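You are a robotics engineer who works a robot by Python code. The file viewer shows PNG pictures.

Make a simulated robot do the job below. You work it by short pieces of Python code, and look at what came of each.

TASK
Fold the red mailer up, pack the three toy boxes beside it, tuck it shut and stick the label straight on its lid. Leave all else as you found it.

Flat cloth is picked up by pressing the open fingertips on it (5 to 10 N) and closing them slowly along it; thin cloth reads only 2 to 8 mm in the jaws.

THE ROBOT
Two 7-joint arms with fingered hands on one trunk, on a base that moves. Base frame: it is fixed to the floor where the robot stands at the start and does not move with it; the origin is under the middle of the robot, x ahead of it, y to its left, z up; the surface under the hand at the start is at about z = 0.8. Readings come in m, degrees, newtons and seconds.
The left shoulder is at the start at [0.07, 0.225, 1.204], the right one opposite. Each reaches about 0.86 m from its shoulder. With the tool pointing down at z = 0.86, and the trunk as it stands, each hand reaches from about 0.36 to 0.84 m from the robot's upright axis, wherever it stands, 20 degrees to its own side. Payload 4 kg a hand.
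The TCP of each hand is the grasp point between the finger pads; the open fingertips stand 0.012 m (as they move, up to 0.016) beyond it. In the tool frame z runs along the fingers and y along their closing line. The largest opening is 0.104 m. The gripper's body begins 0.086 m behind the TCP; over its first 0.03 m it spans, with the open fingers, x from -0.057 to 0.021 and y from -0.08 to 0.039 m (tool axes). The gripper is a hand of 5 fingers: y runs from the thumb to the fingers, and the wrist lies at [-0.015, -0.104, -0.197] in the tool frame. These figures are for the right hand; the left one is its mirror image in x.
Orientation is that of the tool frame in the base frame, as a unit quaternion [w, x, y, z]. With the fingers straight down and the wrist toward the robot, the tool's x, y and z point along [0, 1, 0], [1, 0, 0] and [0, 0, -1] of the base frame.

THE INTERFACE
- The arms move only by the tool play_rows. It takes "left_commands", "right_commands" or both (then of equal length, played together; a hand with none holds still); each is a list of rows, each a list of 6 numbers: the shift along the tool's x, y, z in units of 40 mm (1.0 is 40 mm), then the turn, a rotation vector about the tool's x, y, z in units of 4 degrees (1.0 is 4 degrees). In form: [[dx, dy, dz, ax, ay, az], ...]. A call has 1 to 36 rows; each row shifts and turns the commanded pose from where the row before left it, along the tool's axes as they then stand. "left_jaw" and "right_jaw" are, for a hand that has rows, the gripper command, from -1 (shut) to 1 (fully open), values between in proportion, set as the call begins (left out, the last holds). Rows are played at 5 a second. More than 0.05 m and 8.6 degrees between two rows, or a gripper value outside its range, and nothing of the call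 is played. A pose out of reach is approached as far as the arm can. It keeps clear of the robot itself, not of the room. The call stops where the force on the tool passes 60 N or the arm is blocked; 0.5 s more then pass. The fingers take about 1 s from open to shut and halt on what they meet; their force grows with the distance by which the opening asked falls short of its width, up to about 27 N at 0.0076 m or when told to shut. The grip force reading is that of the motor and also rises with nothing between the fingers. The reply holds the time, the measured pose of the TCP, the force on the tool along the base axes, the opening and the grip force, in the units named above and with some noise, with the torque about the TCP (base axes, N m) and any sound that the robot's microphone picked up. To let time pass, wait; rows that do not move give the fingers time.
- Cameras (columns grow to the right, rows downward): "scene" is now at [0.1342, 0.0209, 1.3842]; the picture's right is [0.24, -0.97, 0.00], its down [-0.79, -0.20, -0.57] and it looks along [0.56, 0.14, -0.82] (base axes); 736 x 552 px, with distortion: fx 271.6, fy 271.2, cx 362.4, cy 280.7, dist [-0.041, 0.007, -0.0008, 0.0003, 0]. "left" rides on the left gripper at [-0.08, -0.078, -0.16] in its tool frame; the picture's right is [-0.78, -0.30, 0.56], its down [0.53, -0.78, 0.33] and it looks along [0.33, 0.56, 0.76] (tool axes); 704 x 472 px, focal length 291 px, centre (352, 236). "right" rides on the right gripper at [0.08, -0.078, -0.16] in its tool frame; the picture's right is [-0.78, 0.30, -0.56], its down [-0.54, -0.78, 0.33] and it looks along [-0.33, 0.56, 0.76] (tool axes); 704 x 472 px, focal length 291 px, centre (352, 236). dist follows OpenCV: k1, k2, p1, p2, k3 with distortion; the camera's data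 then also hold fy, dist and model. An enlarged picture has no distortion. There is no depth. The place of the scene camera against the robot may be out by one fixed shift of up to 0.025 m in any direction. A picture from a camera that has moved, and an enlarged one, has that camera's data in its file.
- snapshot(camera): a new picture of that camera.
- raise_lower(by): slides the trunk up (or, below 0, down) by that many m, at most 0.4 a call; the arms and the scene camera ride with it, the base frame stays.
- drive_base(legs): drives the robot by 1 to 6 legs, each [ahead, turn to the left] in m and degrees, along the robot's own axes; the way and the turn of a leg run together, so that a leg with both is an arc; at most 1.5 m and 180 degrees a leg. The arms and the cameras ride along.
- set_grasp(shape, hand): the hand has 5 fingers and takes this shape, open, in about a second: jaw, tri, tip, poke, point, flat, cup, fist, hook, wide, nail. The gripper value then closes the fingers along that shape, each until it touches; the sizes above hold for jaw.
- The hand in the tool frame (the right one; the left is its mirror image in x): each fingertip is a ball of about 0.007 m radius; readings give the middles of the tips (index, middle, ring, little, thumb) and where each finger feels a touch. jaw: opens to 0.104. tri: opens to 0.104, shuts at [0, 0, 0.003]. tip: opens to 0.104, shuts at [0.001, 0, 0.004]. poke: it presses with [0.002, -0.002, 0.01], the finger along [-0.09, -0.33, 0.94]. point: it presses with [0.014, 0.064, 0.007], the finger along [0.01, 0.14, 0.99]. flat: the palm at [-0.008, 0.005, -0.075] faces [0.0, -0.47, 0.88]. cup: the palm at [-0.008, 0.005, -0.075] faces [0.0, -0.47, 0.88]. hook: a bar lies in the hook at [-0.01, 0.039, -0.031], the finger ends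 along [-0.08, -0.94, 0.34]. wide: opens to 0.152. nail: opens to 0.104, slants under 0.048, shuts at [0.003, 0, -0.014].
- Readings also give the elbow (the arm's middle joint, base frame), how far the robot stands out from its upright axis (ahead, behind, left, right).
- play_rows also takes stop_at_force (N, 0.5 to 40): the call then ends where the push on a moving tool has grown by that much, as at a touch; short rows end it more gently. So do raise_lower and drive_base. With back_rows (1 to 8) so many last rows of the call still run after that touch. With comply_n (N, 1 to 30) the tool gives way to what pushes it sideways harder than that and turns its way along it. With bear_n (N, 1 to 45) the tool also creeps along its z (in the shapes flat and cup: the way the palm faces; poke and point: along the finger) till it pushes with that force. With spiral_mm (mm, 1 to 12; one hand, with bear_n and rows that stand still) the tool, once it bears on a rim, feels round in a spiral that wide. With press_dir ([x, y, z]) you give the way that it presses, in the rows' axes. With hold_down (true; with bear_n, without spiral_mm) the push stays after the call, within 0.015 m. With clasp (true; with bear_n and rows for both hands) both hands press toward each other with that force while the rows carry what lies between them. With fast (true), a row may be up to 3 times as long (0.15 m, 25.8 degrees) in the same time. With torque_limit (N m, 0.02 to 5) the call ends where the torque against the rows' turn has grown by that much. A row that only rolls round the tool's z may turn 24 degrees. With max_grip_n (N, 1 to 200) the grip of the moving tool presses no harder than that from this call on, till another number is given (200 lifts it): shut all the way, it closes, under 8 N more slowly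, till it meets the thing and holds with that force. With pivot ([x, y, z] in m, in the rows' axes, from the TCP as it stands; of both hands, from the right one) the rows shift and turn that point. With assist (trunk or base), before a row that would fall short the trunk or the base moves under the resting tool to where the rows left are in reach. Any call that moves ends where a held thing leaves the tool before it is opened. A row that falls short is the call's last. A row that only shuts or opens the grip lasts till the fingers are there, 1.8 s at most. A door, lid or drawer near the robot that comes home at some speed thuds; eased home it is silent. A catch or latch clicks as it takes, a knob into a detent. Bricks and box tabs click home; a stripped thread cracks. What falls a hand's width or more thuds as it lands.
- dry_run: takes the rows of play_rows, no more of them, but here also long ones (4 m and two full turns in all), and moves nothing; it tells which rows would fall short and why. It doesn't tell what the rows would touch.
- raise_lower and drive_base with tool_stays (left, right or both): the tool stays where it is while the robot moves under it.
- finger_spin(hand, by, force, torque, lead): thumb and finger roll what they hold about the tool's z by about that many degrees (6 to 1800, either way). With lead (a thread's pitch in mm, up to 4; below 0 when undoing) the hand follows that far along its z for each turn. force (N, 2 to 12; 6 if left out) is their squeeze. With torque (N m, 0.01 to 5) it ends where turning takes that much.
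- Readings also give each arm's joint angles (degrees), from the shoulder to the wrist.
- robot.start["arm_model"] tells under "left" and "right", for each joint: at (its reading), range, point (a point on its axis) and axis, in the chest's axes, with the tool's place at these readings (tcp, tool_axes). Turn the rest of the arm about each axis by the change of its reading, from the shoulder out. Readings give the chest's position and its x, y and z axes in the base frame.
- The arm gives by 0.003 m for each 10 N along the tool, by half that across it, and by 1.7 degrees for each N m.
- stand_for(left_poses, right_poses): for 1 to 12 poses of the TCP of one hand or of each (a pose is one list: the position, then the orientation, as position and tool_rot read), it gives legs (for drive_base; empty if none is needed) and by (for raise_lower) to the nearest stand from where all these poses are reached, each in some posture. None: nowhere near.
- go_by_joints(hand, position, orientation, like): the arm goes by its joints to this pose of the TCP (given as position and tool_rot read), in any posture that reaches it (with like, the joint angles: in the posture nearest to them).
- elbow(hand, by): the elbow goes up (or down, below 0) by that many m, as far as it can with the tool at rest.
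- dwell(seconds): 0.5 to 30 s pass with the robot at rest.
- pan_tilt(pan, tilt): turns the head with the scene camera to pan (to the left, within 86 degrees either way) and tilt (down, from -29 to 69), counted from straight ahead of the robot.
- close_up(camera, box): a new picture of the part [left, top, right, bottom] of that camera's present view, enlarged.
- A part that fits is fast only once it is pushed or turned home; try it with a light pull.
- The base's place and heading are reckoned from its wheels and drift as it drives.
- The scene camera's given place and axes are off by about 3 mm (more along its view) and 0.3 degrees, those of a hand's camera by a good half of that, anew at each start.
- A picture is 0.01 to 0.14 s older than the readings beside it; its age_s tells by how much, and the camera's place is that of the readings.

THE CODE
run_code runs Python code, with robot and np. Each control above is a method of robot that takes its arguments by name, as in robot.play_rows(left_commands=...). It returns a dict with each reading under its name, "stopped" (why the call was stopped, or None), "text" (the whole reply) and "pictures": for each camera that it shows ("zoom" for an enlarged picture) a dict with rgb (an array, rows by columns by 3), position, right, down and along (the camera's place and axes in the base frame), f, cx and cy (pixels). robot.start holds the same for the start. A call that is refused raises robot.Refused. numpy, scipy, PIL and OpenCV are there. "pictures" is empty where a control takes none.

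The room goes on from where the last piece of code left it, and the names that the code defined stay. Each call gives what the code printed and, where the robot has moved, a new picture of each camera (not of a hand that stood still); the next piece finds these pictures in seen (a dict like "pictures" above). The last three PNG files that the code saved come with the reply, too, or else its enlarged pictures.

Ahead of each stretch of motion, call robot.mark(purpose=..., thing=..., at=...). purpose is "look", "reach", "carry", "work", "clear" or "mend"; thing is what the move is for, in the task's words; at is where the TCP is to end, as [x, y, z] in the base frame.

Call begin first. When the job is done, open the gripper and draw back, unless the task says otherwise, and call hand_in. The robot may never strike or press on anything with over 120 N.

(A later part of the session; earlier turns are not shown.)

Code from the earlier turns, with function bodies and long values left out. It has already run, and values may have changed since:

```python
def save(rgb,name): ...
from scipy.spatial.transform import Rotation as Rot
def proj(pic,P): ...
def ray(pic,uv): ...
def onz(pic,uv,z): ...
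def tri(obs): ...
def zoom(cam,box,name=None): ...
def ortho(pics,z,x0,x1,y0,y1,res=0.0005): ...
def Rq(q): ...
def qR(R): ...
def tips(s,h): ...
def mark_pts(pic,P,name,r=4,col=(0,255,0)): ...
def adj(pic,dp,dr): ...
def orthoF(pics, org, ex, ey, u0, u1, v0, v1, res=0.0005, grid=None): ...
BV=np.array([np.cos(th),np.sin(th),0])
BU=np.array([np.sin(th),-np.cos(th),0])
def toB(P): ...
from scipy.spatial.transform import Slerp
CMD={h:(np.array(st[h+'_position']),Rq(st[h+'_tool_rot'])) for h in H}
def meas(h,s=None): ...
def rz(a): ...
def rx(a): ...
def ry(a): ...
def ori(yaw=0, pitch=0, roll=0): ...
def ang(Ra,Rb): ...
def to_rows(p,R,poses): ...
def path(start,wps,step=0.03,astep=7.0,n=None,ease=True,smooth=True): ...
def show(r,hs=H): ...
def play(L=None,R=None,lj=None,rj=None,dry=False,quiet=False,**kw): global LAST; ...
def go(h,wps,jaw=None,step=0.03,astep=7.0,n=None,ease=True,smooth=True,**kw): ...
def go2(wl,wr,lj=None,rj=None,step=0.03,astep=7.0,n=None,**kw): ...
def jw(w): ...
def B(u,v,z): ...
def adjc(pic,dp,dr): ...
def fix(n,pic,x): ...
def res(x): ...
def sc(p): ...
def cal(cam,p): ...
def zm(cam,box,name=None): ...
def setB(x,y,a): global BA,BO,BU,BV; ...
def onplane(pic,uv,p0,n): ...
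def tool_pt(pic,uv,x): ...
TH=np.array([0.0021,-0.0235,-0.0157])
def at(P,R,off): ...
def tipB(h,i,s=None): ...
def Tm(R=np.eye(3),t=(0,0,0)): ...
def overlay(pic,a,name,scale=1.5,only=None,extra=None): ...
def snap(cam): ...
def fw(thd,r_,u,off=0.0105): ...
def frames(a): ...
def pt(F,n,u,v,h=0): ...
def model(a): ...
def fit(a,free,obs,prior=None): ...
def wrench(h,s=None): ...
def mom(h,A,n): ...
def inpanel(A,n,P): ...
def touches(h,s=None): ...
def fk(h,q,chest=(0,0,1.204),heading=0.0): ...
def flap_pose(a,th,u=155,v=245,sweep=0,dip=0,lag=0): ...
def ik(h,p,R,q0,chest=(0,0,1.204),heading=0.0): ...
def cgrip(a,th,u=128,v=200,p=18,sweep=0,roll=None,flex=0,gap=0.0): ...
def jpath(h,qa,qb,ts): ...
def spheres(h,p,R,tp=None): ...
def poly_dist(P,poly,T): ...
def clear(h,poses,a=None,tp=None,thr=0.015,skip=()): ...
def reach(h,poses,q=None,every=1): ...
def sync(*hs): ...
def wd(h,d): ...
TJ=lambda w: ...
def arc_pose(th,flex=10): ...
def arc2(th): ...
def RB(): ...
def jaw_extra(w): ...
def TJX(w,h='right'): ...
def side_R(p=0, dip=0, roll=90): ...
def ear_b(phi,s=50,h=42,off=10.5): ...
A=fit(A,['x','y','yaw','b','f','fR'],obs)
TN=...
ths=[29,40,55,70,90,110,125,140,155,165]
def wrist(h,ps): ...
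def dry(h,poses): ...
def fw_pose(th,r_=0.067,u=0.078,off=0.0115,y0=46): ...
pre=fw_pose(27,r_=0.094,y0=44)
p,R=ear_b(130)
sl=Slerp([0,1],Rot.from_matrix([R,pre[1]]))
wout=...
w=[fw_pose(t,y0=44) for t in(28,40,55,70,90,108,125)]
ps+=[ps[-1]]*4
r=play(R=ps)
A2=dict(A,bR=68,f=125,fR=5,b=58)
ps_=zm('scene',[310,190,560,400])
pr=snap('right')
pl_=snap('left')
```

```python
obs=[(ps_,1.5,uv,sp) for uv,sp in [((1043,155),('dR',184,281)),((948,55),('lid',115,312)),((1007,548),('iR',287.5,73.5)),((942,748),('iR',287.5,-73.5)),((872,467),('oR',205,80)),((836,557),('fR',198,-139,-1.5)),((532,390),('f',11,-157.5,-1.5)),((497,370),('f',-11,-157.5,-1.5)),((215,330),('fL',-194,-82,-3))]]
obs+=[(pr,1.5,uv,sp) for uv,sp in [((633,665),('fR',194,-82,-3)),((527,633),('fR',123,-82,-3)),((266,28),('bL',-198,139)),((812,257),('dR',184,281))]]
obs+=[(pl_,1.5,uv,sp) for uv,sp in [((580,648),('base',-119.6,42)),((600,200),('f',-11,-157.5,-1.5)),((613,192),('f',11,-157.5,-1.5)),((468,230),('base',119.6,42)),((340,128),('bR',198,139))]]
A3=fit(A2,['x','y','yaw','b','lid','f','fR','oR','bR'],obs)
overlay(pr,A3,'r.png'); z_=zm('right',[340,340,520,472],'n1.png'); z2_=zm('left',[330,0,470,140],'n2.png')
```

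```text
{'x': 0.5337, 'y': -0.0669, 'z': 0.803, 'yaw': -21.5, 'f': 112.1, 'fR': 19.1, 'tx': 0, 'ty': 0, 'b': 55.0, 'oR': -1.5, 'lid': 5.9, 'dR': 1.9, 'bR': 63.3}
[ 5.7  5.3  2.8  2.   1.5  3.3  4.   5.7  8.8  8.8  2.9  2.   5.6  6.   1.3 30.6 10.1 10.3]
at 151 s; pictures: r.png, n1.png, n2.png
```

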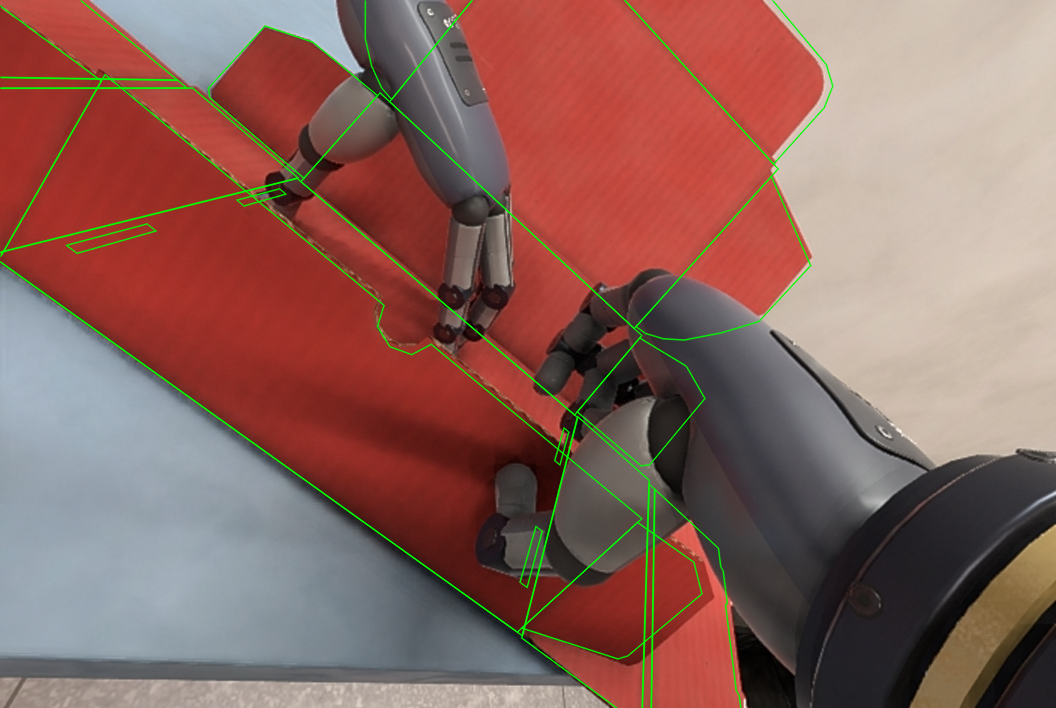

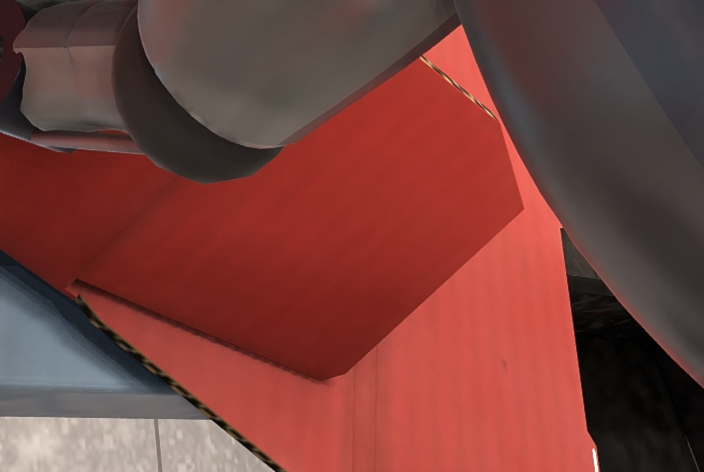

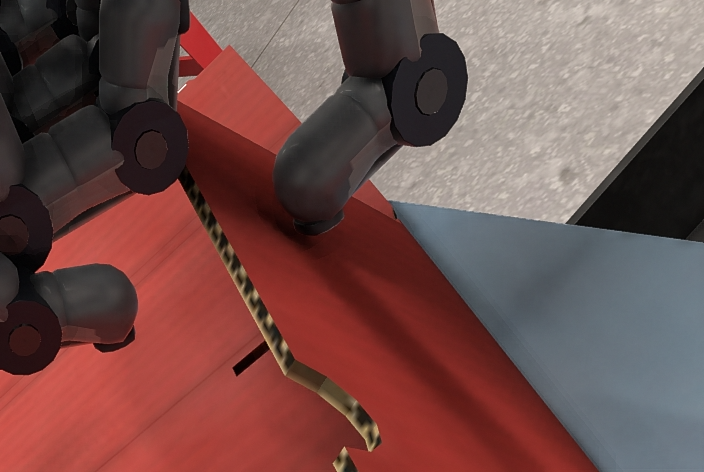

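```python
A.update(x=A3['x'],y=A3['y'],yaw=A3['yaw'],b=56,lid=5,bR=64,f=57,fR=18); setB(A['x'],A['y'],A['yaw'])
def ear_f(phi,f,s=47,h=55,off=12):
    F=frames(dict(A,fR=phi,f=f)); k=np.clip((phi-15)/110,0,1)
    return at(pt(F,'fR',123+s,-(79+h),-off),ori(A['yaw']+25+55*k,26-8*k),TH)
sched=[(20,60),(35,68),(55,70),(75,65),(95,58),(115,53),(128,50),(138,50)]
ef=[ear_f(*s) for s in sched]
back=[fw_pose(t,y0=30,u=0.078) for t in(100,80,62)]+[fw_pose(50,y0=28,u=0.10),ear_f(5,54,s=35)]
clear('right',back+ef,[dict(A,f=t) for t in(100,80,62,57,57)]+[dict(A,fR=p,f=f) for p,f in sched],tp=TN,thr=0.008)
print(dry('right',path(CMD['right'],back+ef,step=0.02)))
```

```text
right clear: {'tip4/f': (0, 0), 'tip1/f': (5, 3), 'tip1/fR': (-1, 4), 'tip2/fR': (8, 4), 'tip8/fR': (0, 10), 'tip10/fR': (4, 4), 'tip4/fR': (1, 10), 'tip0/fR': (6, 12)}
every row is in reach
at 153 s; pictures: scene
```

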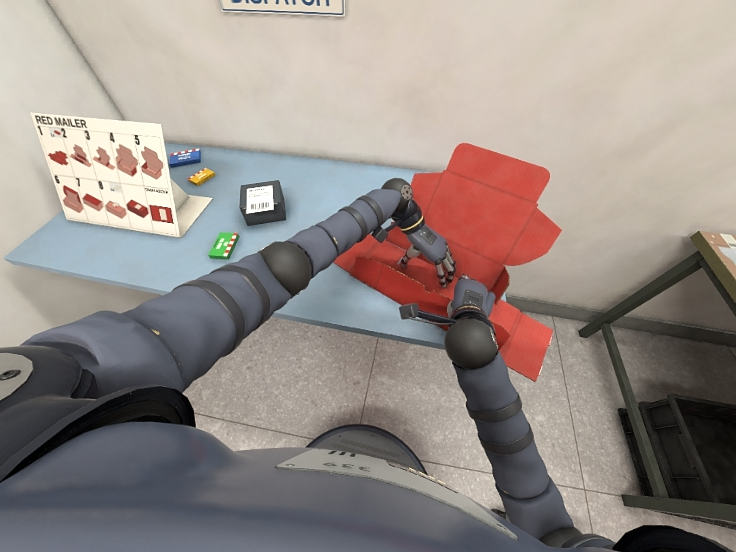

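```python
def ear_f(phi,f,s=45,h=61,off=12):
    F=frames(dict(A,fR=phi,f=f)); k=np.clip((phi-15)/110,0,1)
    return at(pt(F,'fR',123+s,-(79+h),-off),ori(A['yaw']+25+55*k,32-8*k),TH)
back=[fw_pose(t,y0=30,u=0.078,r_=0.069) for t in(100,80,62)]+[fw_pose(48,y0=28,u=0.10,r_=0.071),ear_f(0,52,s=35,h=66)]
robot.mark(purpose='reach',thing='front right ear of the red mailer',at=[float(x) for x in back[-1][0]])
r=go('right',back,step=0.016,astep=5)
ps_=zm('scene',[310,190,560,400]); overlay(ps_,A,'s.png'); pr=snap('right'); overlay(pr,A,'r.png'); pl_=snap('left'); overlay(pl_,A,'l.png')
```

```text
t 156.4 stopped: None
  left [ 0.5741 -0.0395  0.8128] err [ 0.7 -1.1  6.9] 0.6 F [1.3, -1.0, 18.4] w 0.0916 g 0.1
  right [ 0.3842 -0.1674  0.8456] err [ 0.2 -0.4 -1.2] 0.7 F [0.1, -0.8, -0.3] w 0.0319 g 0.0
  | left_touch: [-, [0.0082, 0.0619, 0.0104], -, -, [-0.0033, -0.0645, 0.0084]]
at 158 s; pictures: scene, right, s.png, r.png, l.png
```

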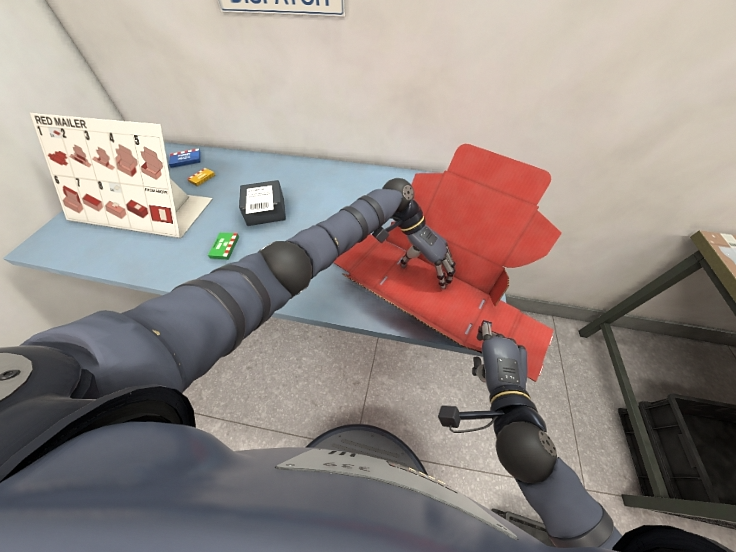

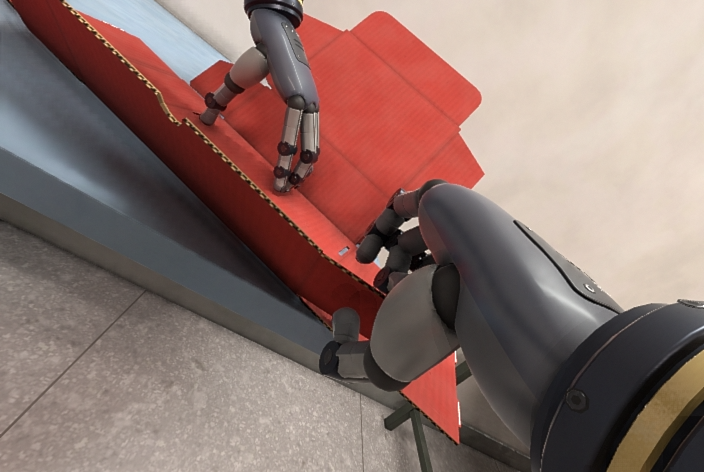

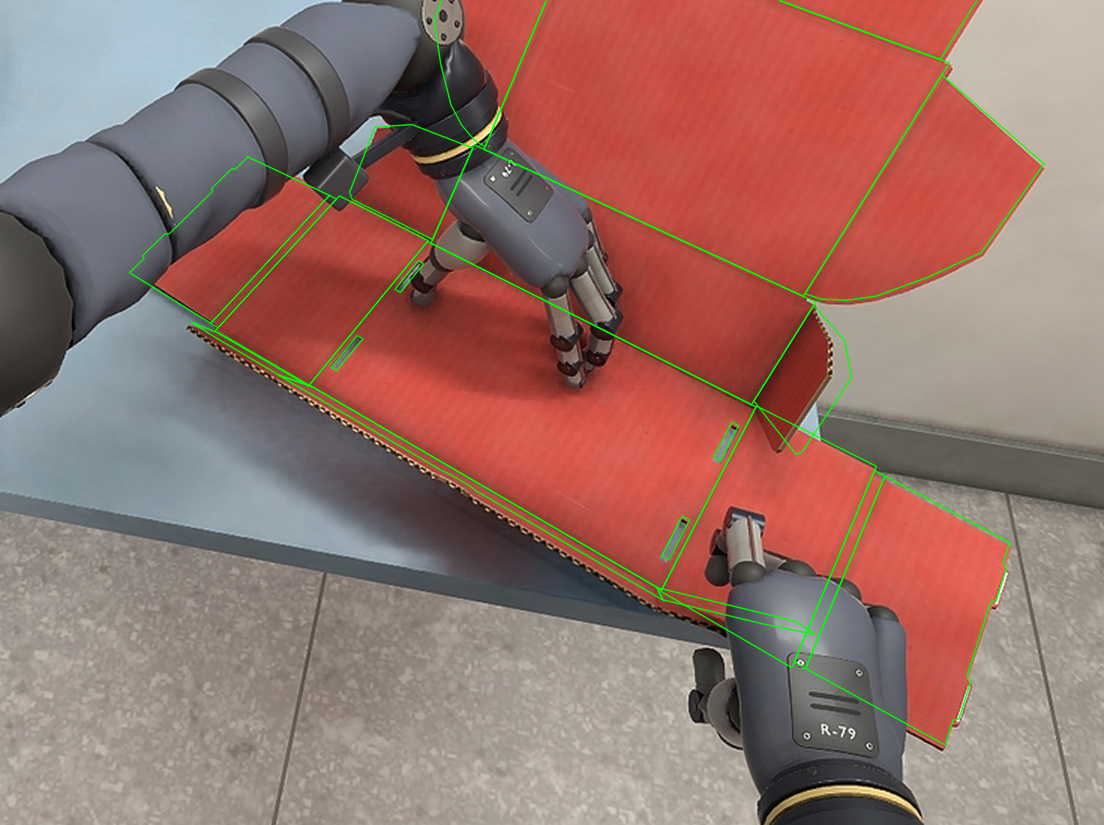

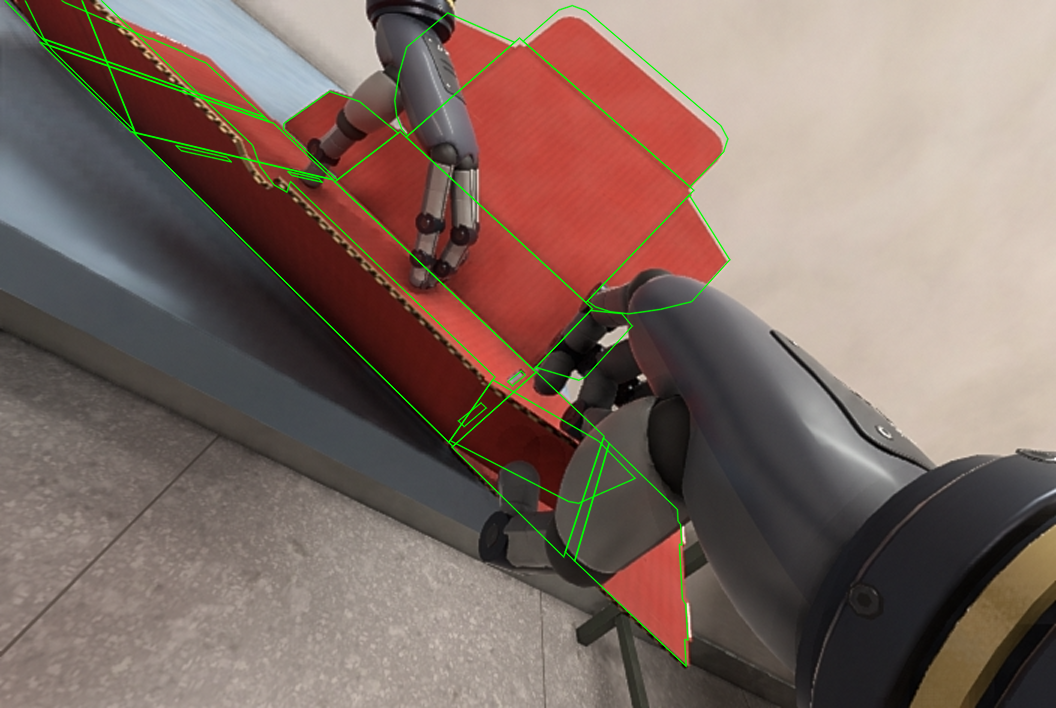

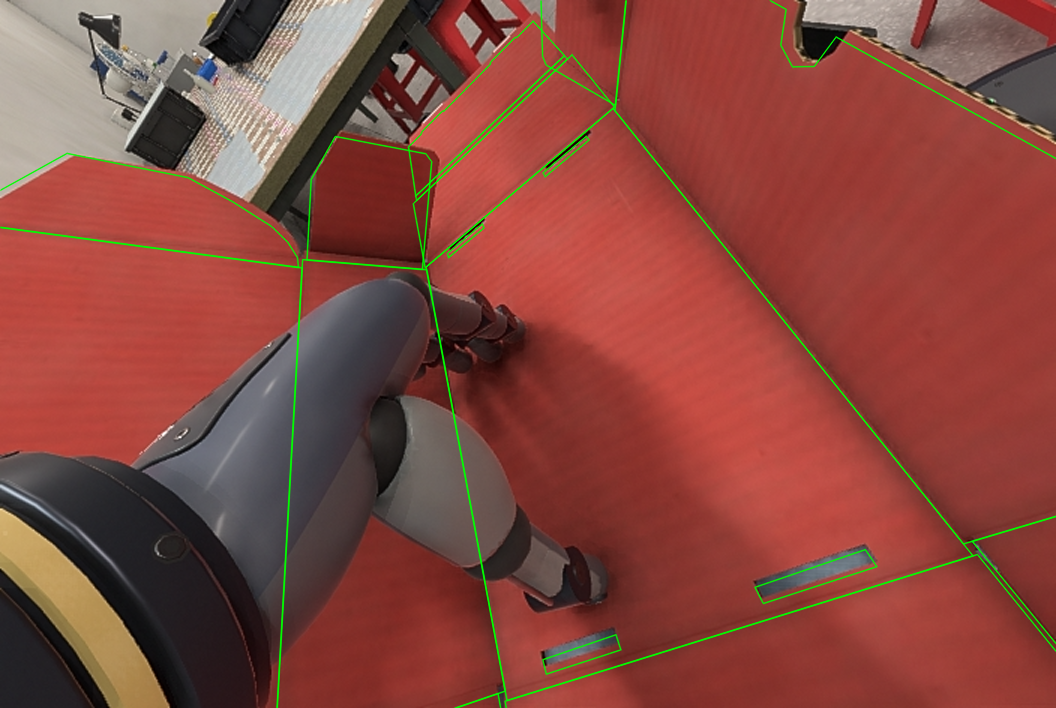

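```python
obs=[(ps_,1.5,uv,sp) for uv,sp in [((1043,165),('dR',184,281)),((950,66),('lid',115,312)),((1008,548),('iR',287.5,73.5)),((944,747),('iR',287.5,-73.5)),((873,468),('oR',205,80)),((726,443),('base',119.6,42)),((674,539),('base',119.6,-42)),((346,354),('base',-119.6,-42)),((190,328),('fL',-198,-139,-1.5)),((779,451),('bR',196,84,-1.5)),((829,376),('bR',198,139,-1.5))]]
obs+=[(pr,1.5,uv,sp) for uv,sp in [((487,385),('f',123,-157.5,-1.5)),((280,184),('f',11,-157.5,-1.5))]]
obs+=[(pl_,1.5,uv,sp) for uv,sp in [((340,132),('bR',198,139)),((556,66),('fR',194,-82)),((845,33),('f',-11,-157.5))]]
A=fit(A,['x','y','yaw','b','lid','f','fR','bR'],obs); setB(A['x'],A['y'],A['yaw'])
sched=[(15,55),(32,63),(55,66),(75,61),(95,54),(115,49),(128,46),(138,46)]
ef=[ear_f(*s) for s in sched]
clear('right',ef,[dict(A,fR=p,f=f) for p,f in sched],tp=TN,thr=0.008)
robot.mark(purpose='work',thing='front right ear of the red mailer (fold it in)',at=[float(x) for x in ef[-1][0]])
ps=path(CMD['right'],ef,step=0.011,astep=4.5); ps+=[ps[-1]]*3
r=play(R=ps)
A2=dict(A,fR=135,f=48)
ps_=zm('scene',[370,230,560,400]); overlay(ps_,A2,'s.png'); pr=snap('right'); overlay(pr,A2,'r.png'); pl_=snap('left'); overlay(pl_,A2,'l.png')
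```

```text
{'x': 0.5325, 'y': -0.067, 'z': 0.803, 'yaw': -21.7, 'f': 55.6, 'fR': 13.4, 'tx': 0, 'ty': 0, 'b': 57.8, 'oR': 0, 'lid': -0.3, 'dR': 1.9, 'bR': 74.3}
[0.7 1.5 2.1 0.6 2.2 0.2 0.6 0.4 2.  0.3 0.6 1.3 0.3 1.4 4.5 0.9]
right clear: {'tip4/fR': (1, 5), 'tip8/fR': (1, 4), 'tip0/fR': (6, 7)}
t 162.7 stopped: None
  left [ 0.5741 -0.0396  0.8129] err [ 0.7 -1.2  7. ] 0.7 F [1.5, -0.3, 18.9] w 0.0923 g 0.1
  right [ 0.4246 -0.1011  0.8674] err [-1.5 -0.5 -1.8] 0.4 F [0.6, -0.5, 0.0] w 0.0319 g 0.1
  | left_mean force: [2.04, -0.53, 18.14]
  | left_touch: [-, [0.0074, 0.062, 0.012], -, -, [-0.0041, -0.0651, 0.0078]]
  | right_mean force: [0.25, -1.03, 0.53]
  | right_touch: [-, -, -, -, [0.0074, -0.0176, -0.0081]]
at 165 s; pictures: scene, right, s.png, r.png, l.png
```

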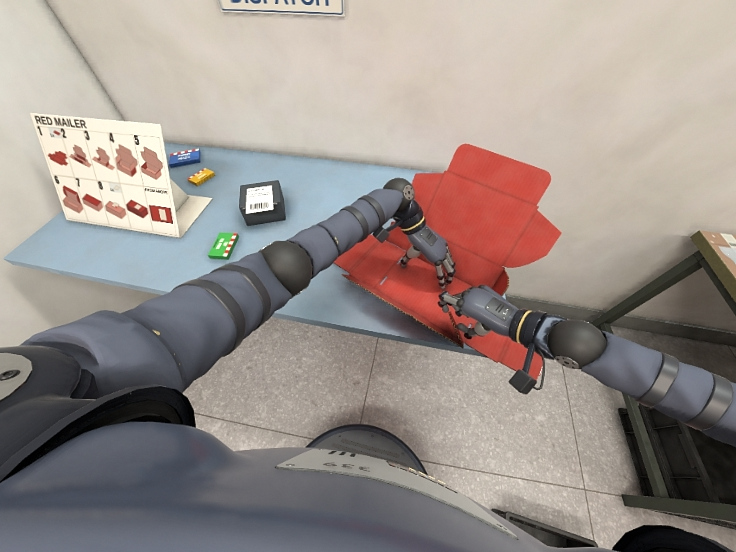

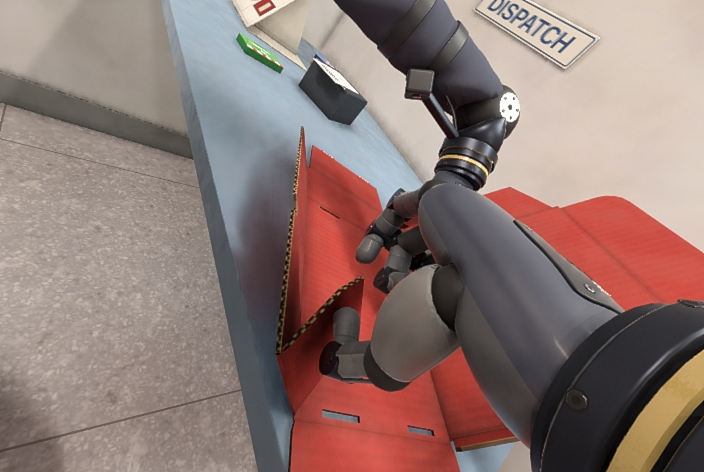

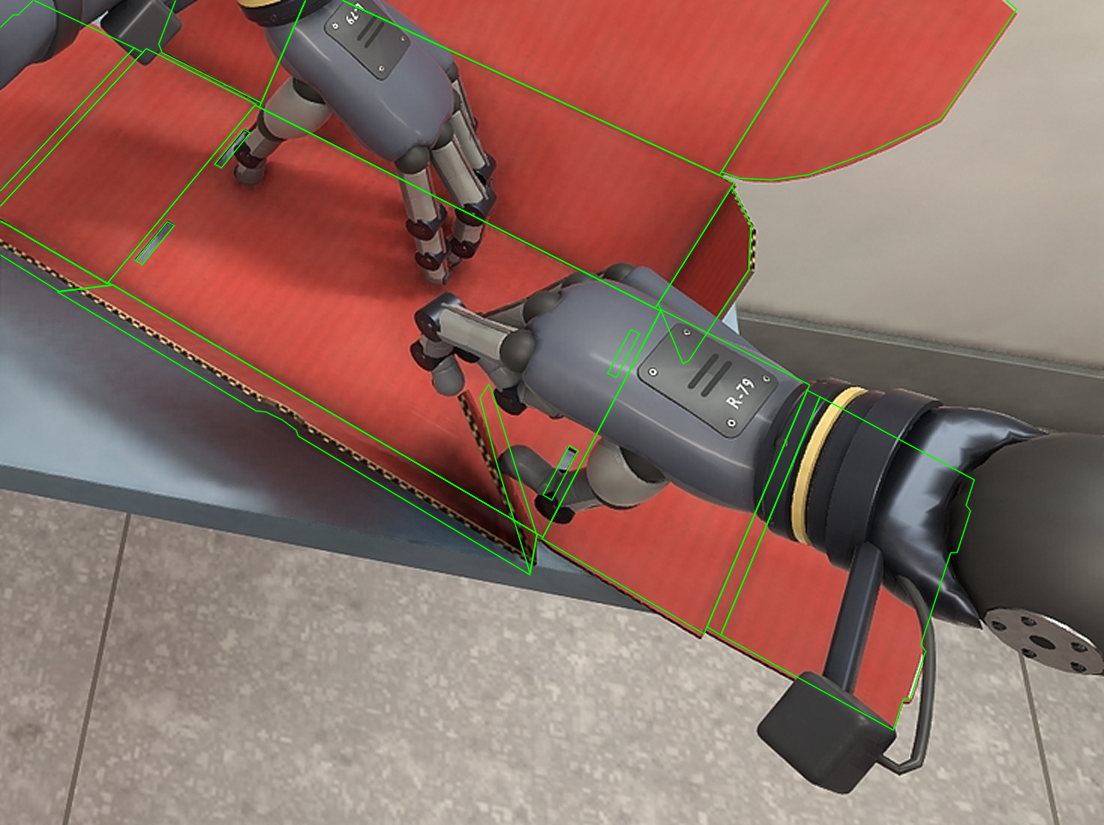

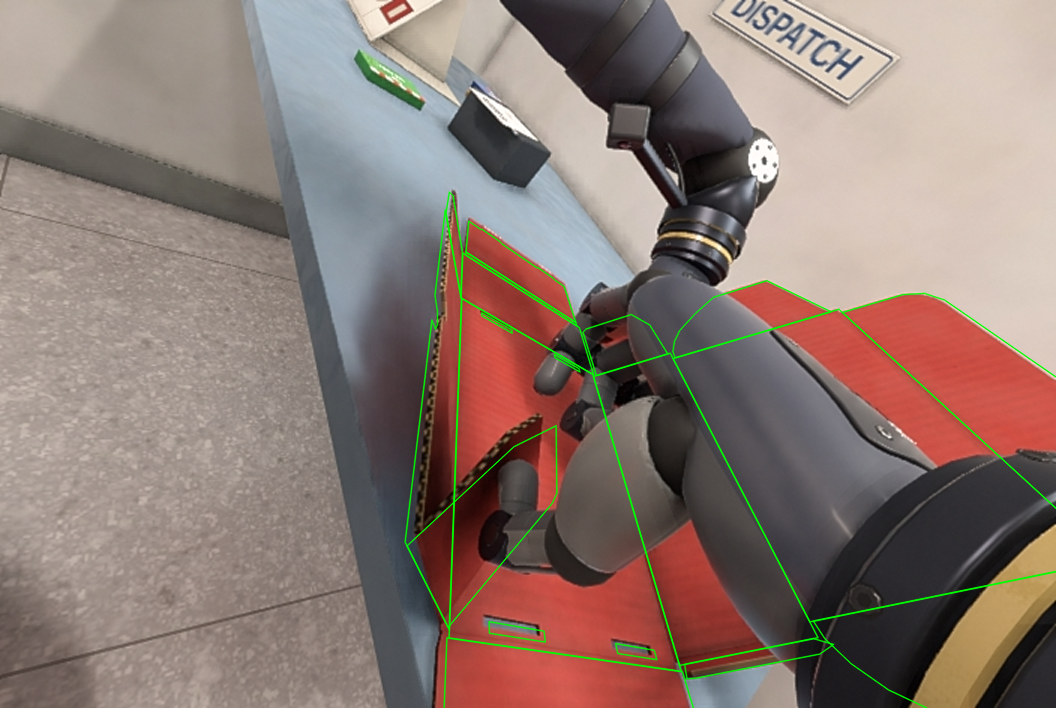

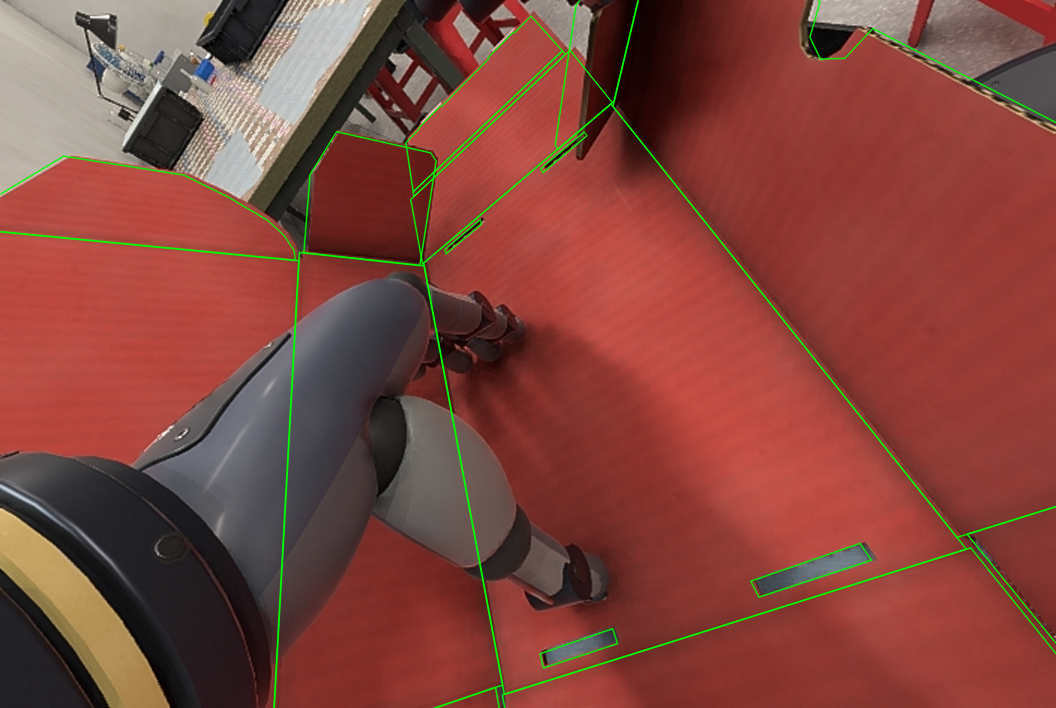

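```python
A.update(f=55,fR=80,b=57,lid=1)
def wall_grip(a,u=50,h=58,pitch=None,back=0):
    F=frames(a); R=ori(a['yaw'],(90-a['f']) if pitch is None else pitch)
    return (pt(F,'f',u,-(79+h+back),-1.5),R)
g_h=wall_grip(A,pitch=24,back=48); g_0=wall_grip(A,pitch=24)
wout=[ear_f(110,52,h=64),ear_f(75,55,h=72,s=42),(ear_f(70,55,h=100,s=36)[0],ori(A['yaw']+35,26)),g_h]
ps=path(CMD['right'],wout,step=0.02,astep=6.5)
clear('right',ps[3:],A,tp=TN,thr=0.006)
clear('right',[g_h],A,tp=TJX(0.104),thr=0.01); clear('right',[g_0],A,tp=TJX(0.035),thr=0.01)
T2={'x':0.55,'y':-0.04,'yaw':-2,'f':90}
g_1=wall_grip(dict(A,**T2))
print(dry('right',ps+[g_0,g_1]))
```

```text
right clear: {'tip4/fR': (-2, 0)}
right clear: {}
right clear: {}
every row is in reach
at 167 s; pictures: scene
```

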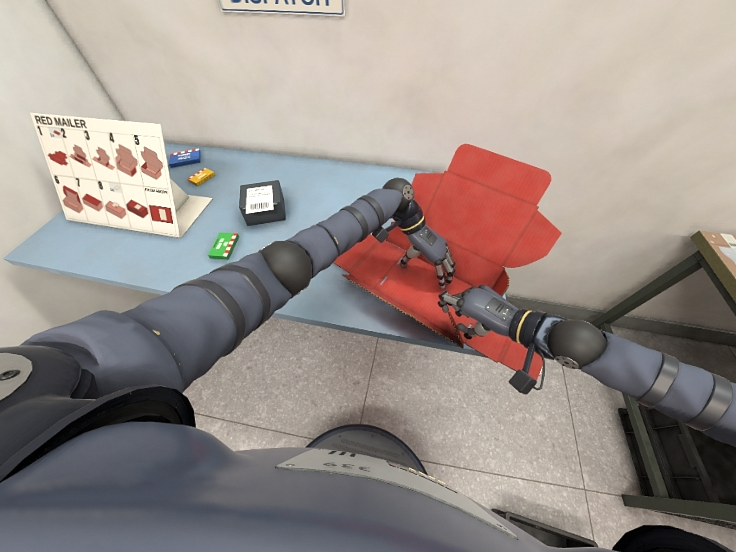

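```python
robot.mark(purpose='reach',thing='front wall of the red mailer (pinch it)',at=[float(x) for x in g_0[0]])
r=play(R=ps)
r=robot.set_grasp(shape='jaw',hand='right'); LAST=r
r=play(R=[CMD['right']]*2+path(CMD['right'],[g_0],step=0.01),rj=jw(0.04))
print([inpanel(A,'f',t) for t in tips(r,'right')])
ps_=zm('scene',[370,230,560,400]); overlay(ps_,A,'s.png'); pr=snap('right'); overlay(pr,A,'r.png'); pl_=snap('left'); overlay(pl_,A,'l.png')
```

```text
t 170.4 stopped: None
  left [ 0.5741 -0.0394  0.8127] err [ 0.7 -1.   6.8] 0.6 F [2.0, -0.6, 18.2] w 0.0919 g 0.2
  right [ 0.383  -0.0631  0.8877] err [ 0.1 -1.7 -1.3] 0.5 F [-1.0, -0.9, -0.3] w 0.0326 g 0.0
  | left_touch: [-, [0.008, 0.0627, 0.0112], -, -, [-0.0041, -0.0644, 0.0081]]
t 174.7 stopped: None
  left [ 0.574  -0.0394  0.813 ] err [ 0.6 -1.   7.1] 0.8 F [2.0, 0.2, 19.6] w 0.092 g 0.1
  right [ 0.4088 -0.0715  0.8474] err [ 0.3  0.  -2.3] 0.5 F [-0.8, 0.2, 0.0] w 0.0387 g 0.0
  | left_touch: [-, [0.0084, 0.0629, 0.0113], -, -, [-0.0032, -0.0642, 0.0083]]
[array([  43.8, -125.9,   23. ]), array([  60.4, -126.6,   24.2]), array([  77.5, -128.7,   24.5]), array([  93.2, -141.2,   29.6]), array([  49.5, -136. ,  -30.1])]
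at 177 s; pictures: scene, right, s.png, r.png, l.png
```

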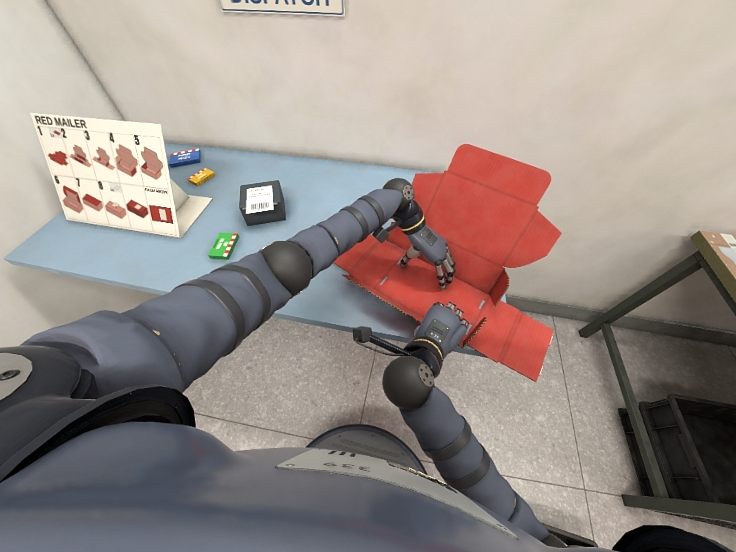

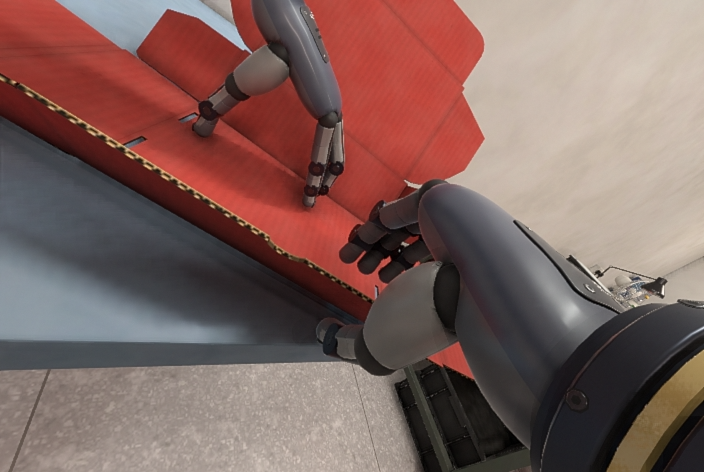

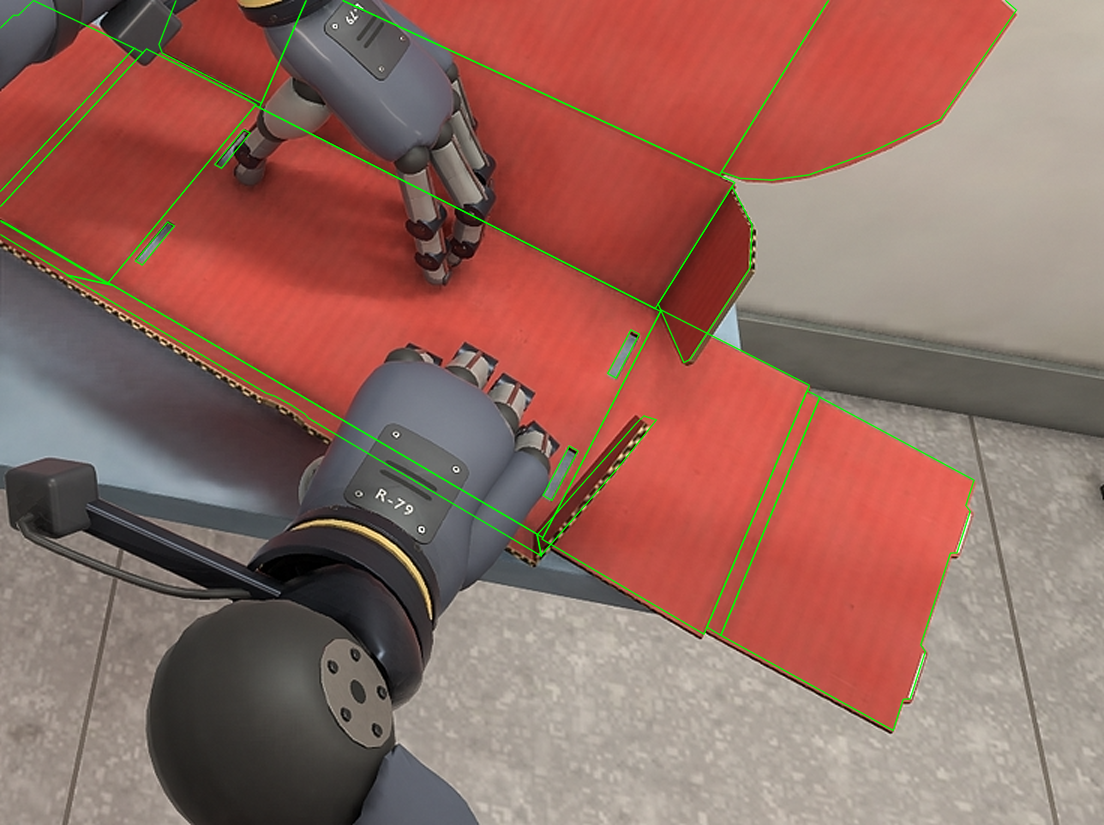

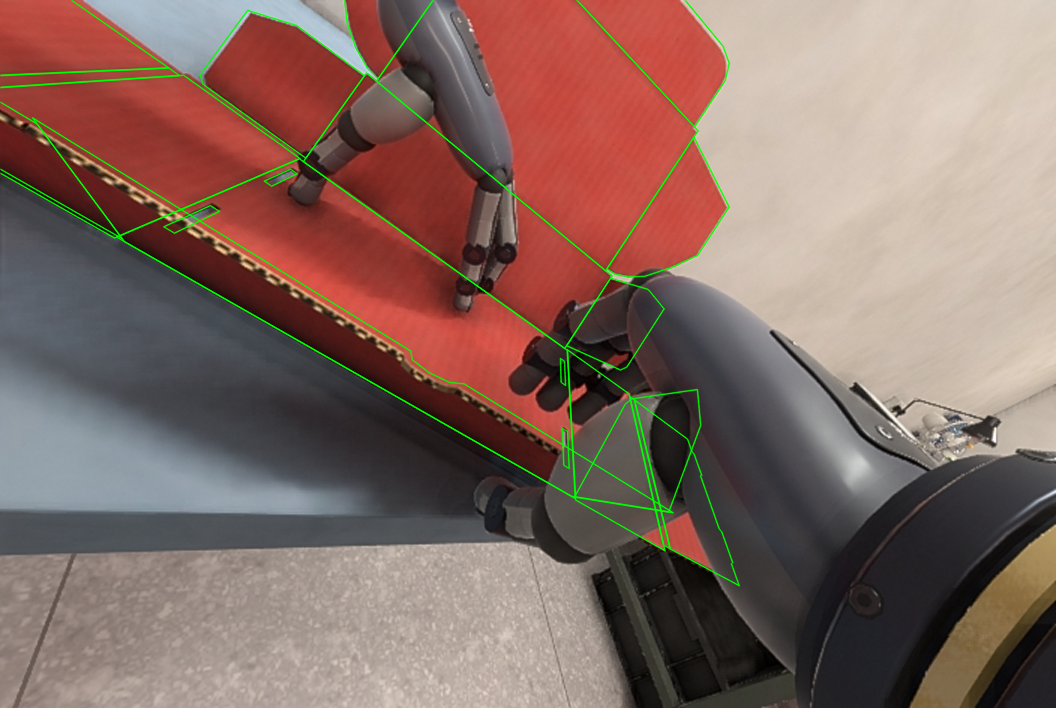

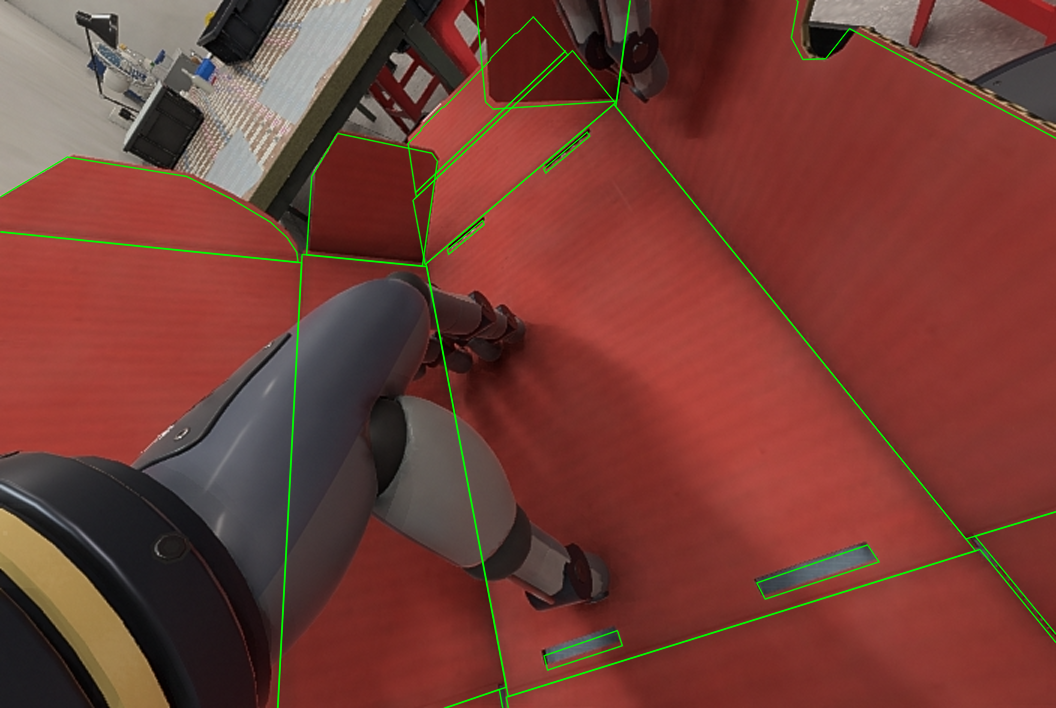

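```python
A.update(fR=82)
g_u=wall_grip(dict(A,f=88),h=55)
robot.mark(purpose='work',thing='front wall of the red mailer (stand it up and pinch it)',at=[float(x) for x in g_u[0]])
r=play(R=path(CMD['right'],[wall_grip(dict(A,f=72),h=57,pitch=13),g_u],step=0.008,astep=4),rj=jw(0.016))
r=play(R=[CMD['right']]*4,rj=-1)
A.update(f=88)
print(r['right_fingertips'],[None if t is None else inpanel(A,'f',t) for t in touches('right')])
```

```text
t 178.9 stopped: None
  left [ 0.5739 -0.0396  0.8125] err [ 0.5 -1.2  6.6] 0.9 F [1.7, -0.5, 17.7] w 0.0915 g 0.1
  right [ 0.4359 -0.0831  0.8569] err [-1.5 -0.1 -1. ] 0.5 F [-0.6, 1.0, 0.3] w 0.0161 g 0.1
  | left_touch: [-, [0.0089, 0.0624, 0.011], -, -, [-0.0046, -0.0637, 0.0089]]
  | right_touch: [-, -, -, -, [0.0004, -0.012, 0.002]]
t 180.6 stopped: None
  left [ 0.574  -0.0394  0.8129] err [ 0.6 -1.   7. ] 0.7 F [2.2, 0.2, 18.7] w 0.0922 g 0.1
  right [ 0.4361 -0.0832  0.8566] err [-1.3 -0.2 -1.3] 0.8 F [-0.2, -0.2, -0.1] w 0.0008 g 27.5
  | left_mean force: [1.71, -0.23, 18.23]
  | left_touch: [-, [0.0081, 0.0619, 0.0125], -, -, [-0.0039, -0.0636, 0.0084]]
  | right_mean force: [-1.19, 0.8, -0.11]
  | right_touch: [[0.0046, -0.002, 0.0031], [-0.0114, -0.0019, 0.0023], [-0.0263, -0.0028, 0.0013], -, [-0.0007, -0.0048, 0.0011]]
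[[0.0051, 0.0018, 0.0033], [-0.0113, 0.0028, 0.0029], [-0.027, 0.0023, -0.0006], [-0.0428, 0.0019, -0.0121], [0.0003, -0.0095, 0.0023]] [array([  46.1, -129.6,   -4.7]), array([  62.1, -130.4,   -4.5]), array([  77. , -131.3,   -5.3]), None, array([  51.4, -131.6,   -7.5])]
at 181 s; pictures: scene, right
```

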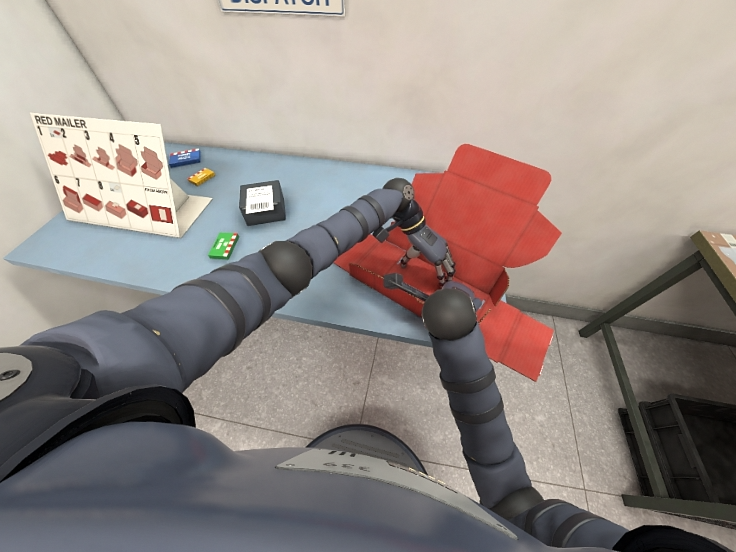

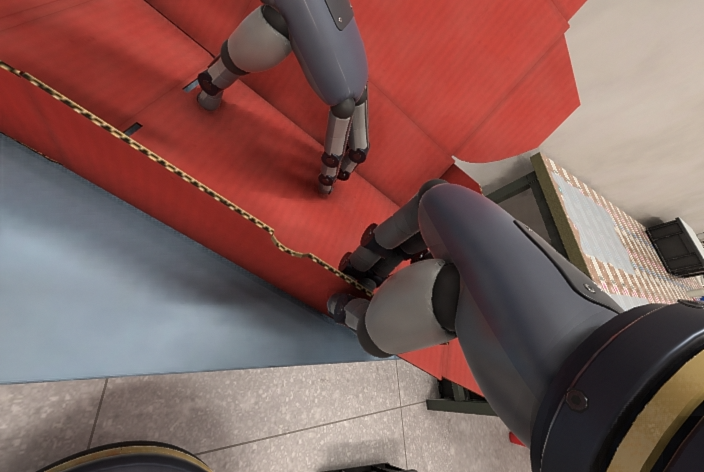

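```python
p,R=meas('left'); CMD['left']=(p-[0,0,0.007],R)
T2={'x':0.55,'y':-0.04,'yaw':-2}
Aold=dict(A); A.update(T2,f=86); setB(A['x'],A['y'],A['yaw'])
pR,RR=CMD['right']; Fo=frames(Aold)['base']; Fn=frames(A)['base']; Tr=Fn@np.linalg.inv(Fo)
pR2=(Tr@np.r_[pR,1])[:3]+BV*0.003; RR2=Tr[:3,:3]@RR
hl=(B(-0.175,0.035,0.935),ori(A['yaw']-40,12))
pl2=path(CMD['left'],[(p+[-0.005,0.004,0.05],R),(p+[-0.02,0.05,0.115],ori(-85,6)),hl],step=0.028,astep=6.5)
n=len(pl2)+3
pl2=path(CMD['left'],[(p+[-0.005,0.004,0.05],R),(p+[-0.02,0.05,0.115],ori(-85,6)),hl],step=0.028,astep=6.5,n=n)
pr_=[CMD['right']]*5+path(CMD['right'],[(pR2,RR2)],n=n-5)
AA=[dict(Aold)]*5+[dict(A,**{k:Aold[k]+(A[k]-Aold[k])*(i+1)/(n-5) for k in T2}) for i in range(n-5)]
clear('left',pl2[2:],AA[2:],tp=TJX(0.104,'left'),thr=0.012); print(n)
play(pl2,pr_,dry=True);
```

```text
left clear: {}
18
every row is in reach
left fingertips at the last pose, as now bent (base frame): [[0.628, 0.093, 0.94], [0.639, 0.105, 0.939], [0.65, 0.117, 0.944], [0.656, 0.134, 0.962], [0.545, 0.173, 0.919]]
right fingertips at the last pose, as now bent (base frame): [[0.47, -0.083, 0.854], [0.47, -0.099, 0.854], [0.469, -0.115, 0.857], [0.468, -0.131, 0.869], [0.458, -0.087, 0.854]]
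at 183 s; pictures: scene
```

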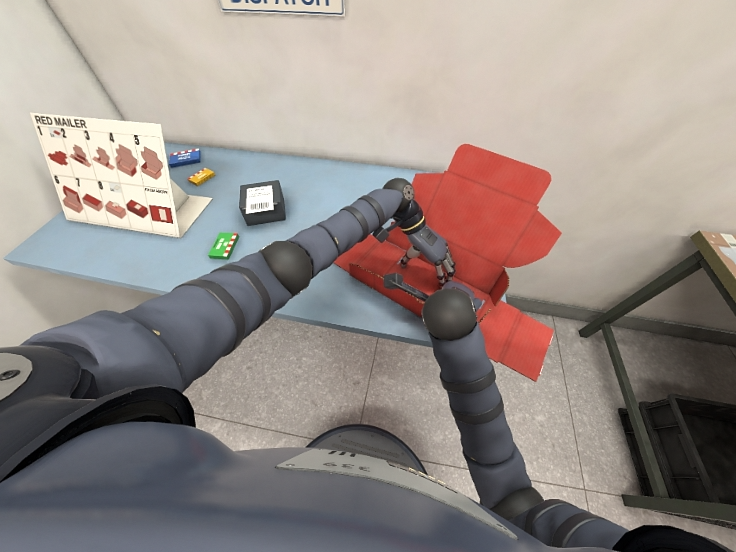

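```python
robot.mark(purpose='carry',thing='red mailer (turn it square; left hand to the left ears)',at=[float(x) for x in pR2])
r=play(pl2,pr_)
robot.mark(purpose='work',thing='red mailer (hold it down by its front wall)',at=[float(x) for x in pR2])
r=play(R=[CMD['right']]*4,bear_n=10,hold_down=True)
r=robot.set_grasp(shape='nail',hand='left'); LAST=r; sync('left')
ps_=zm('scene',[270,130,570,390]); overlay(ps_,A,'s.png'); pr=snap('right'); overlay(pr,A,'r.png'); pl_=snap('left'); overlay(pl_,A,'l.png')
```

```text
t 187.0 stopped: None
  left [0.5871 0.137  0.9312] err [-4.   3.3 -3.8] 0.8 F [-1.3, 0.3, -0.3] w 0.0951 g 0.0
  right [ 0.4693 -0.0862  0.8563] err [ 0.4  1.  -1.6] 0.4 F [0.7, 0.6, 3.3] w 0.0 g 27.2
  | right_touch: [[0.0072, -0.0004, 0.004], [-0.0086, -0.0047, 0.0017], [-0.0249, -0.01, -0.0004], -, [0.0009, -0.0054, 0.0015]]
t 188.0 stopped: None
  left [0.5869 0.1358 0.9324] err [-4.2  2.1 -2.6] 0.4 F [-0.6, 0.4, 0.4] w 0.0951 g 0.1
  right [ 0.469  -0.0863  0.856 ] err [-0.4  0.1  3. ] 0.6 F [-2.2, 0.6, 10.1] w 0.0001 g 27.0
  | left_mean force: [-0.15, -0.05, -0.33]
  | right_mean force: [-1.15, -0.41, 7.44]
  | right_touch: [[0.0065, 0.0, 0.0041], [-0.0092, -0.0046, 0.0035], [-0.025, -0.0101, -0.0011], -, [0.0014, -0.0042, 0.0031]]
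at 191 s; pictures: scene, right, left, s.png, r.png, l.png
```

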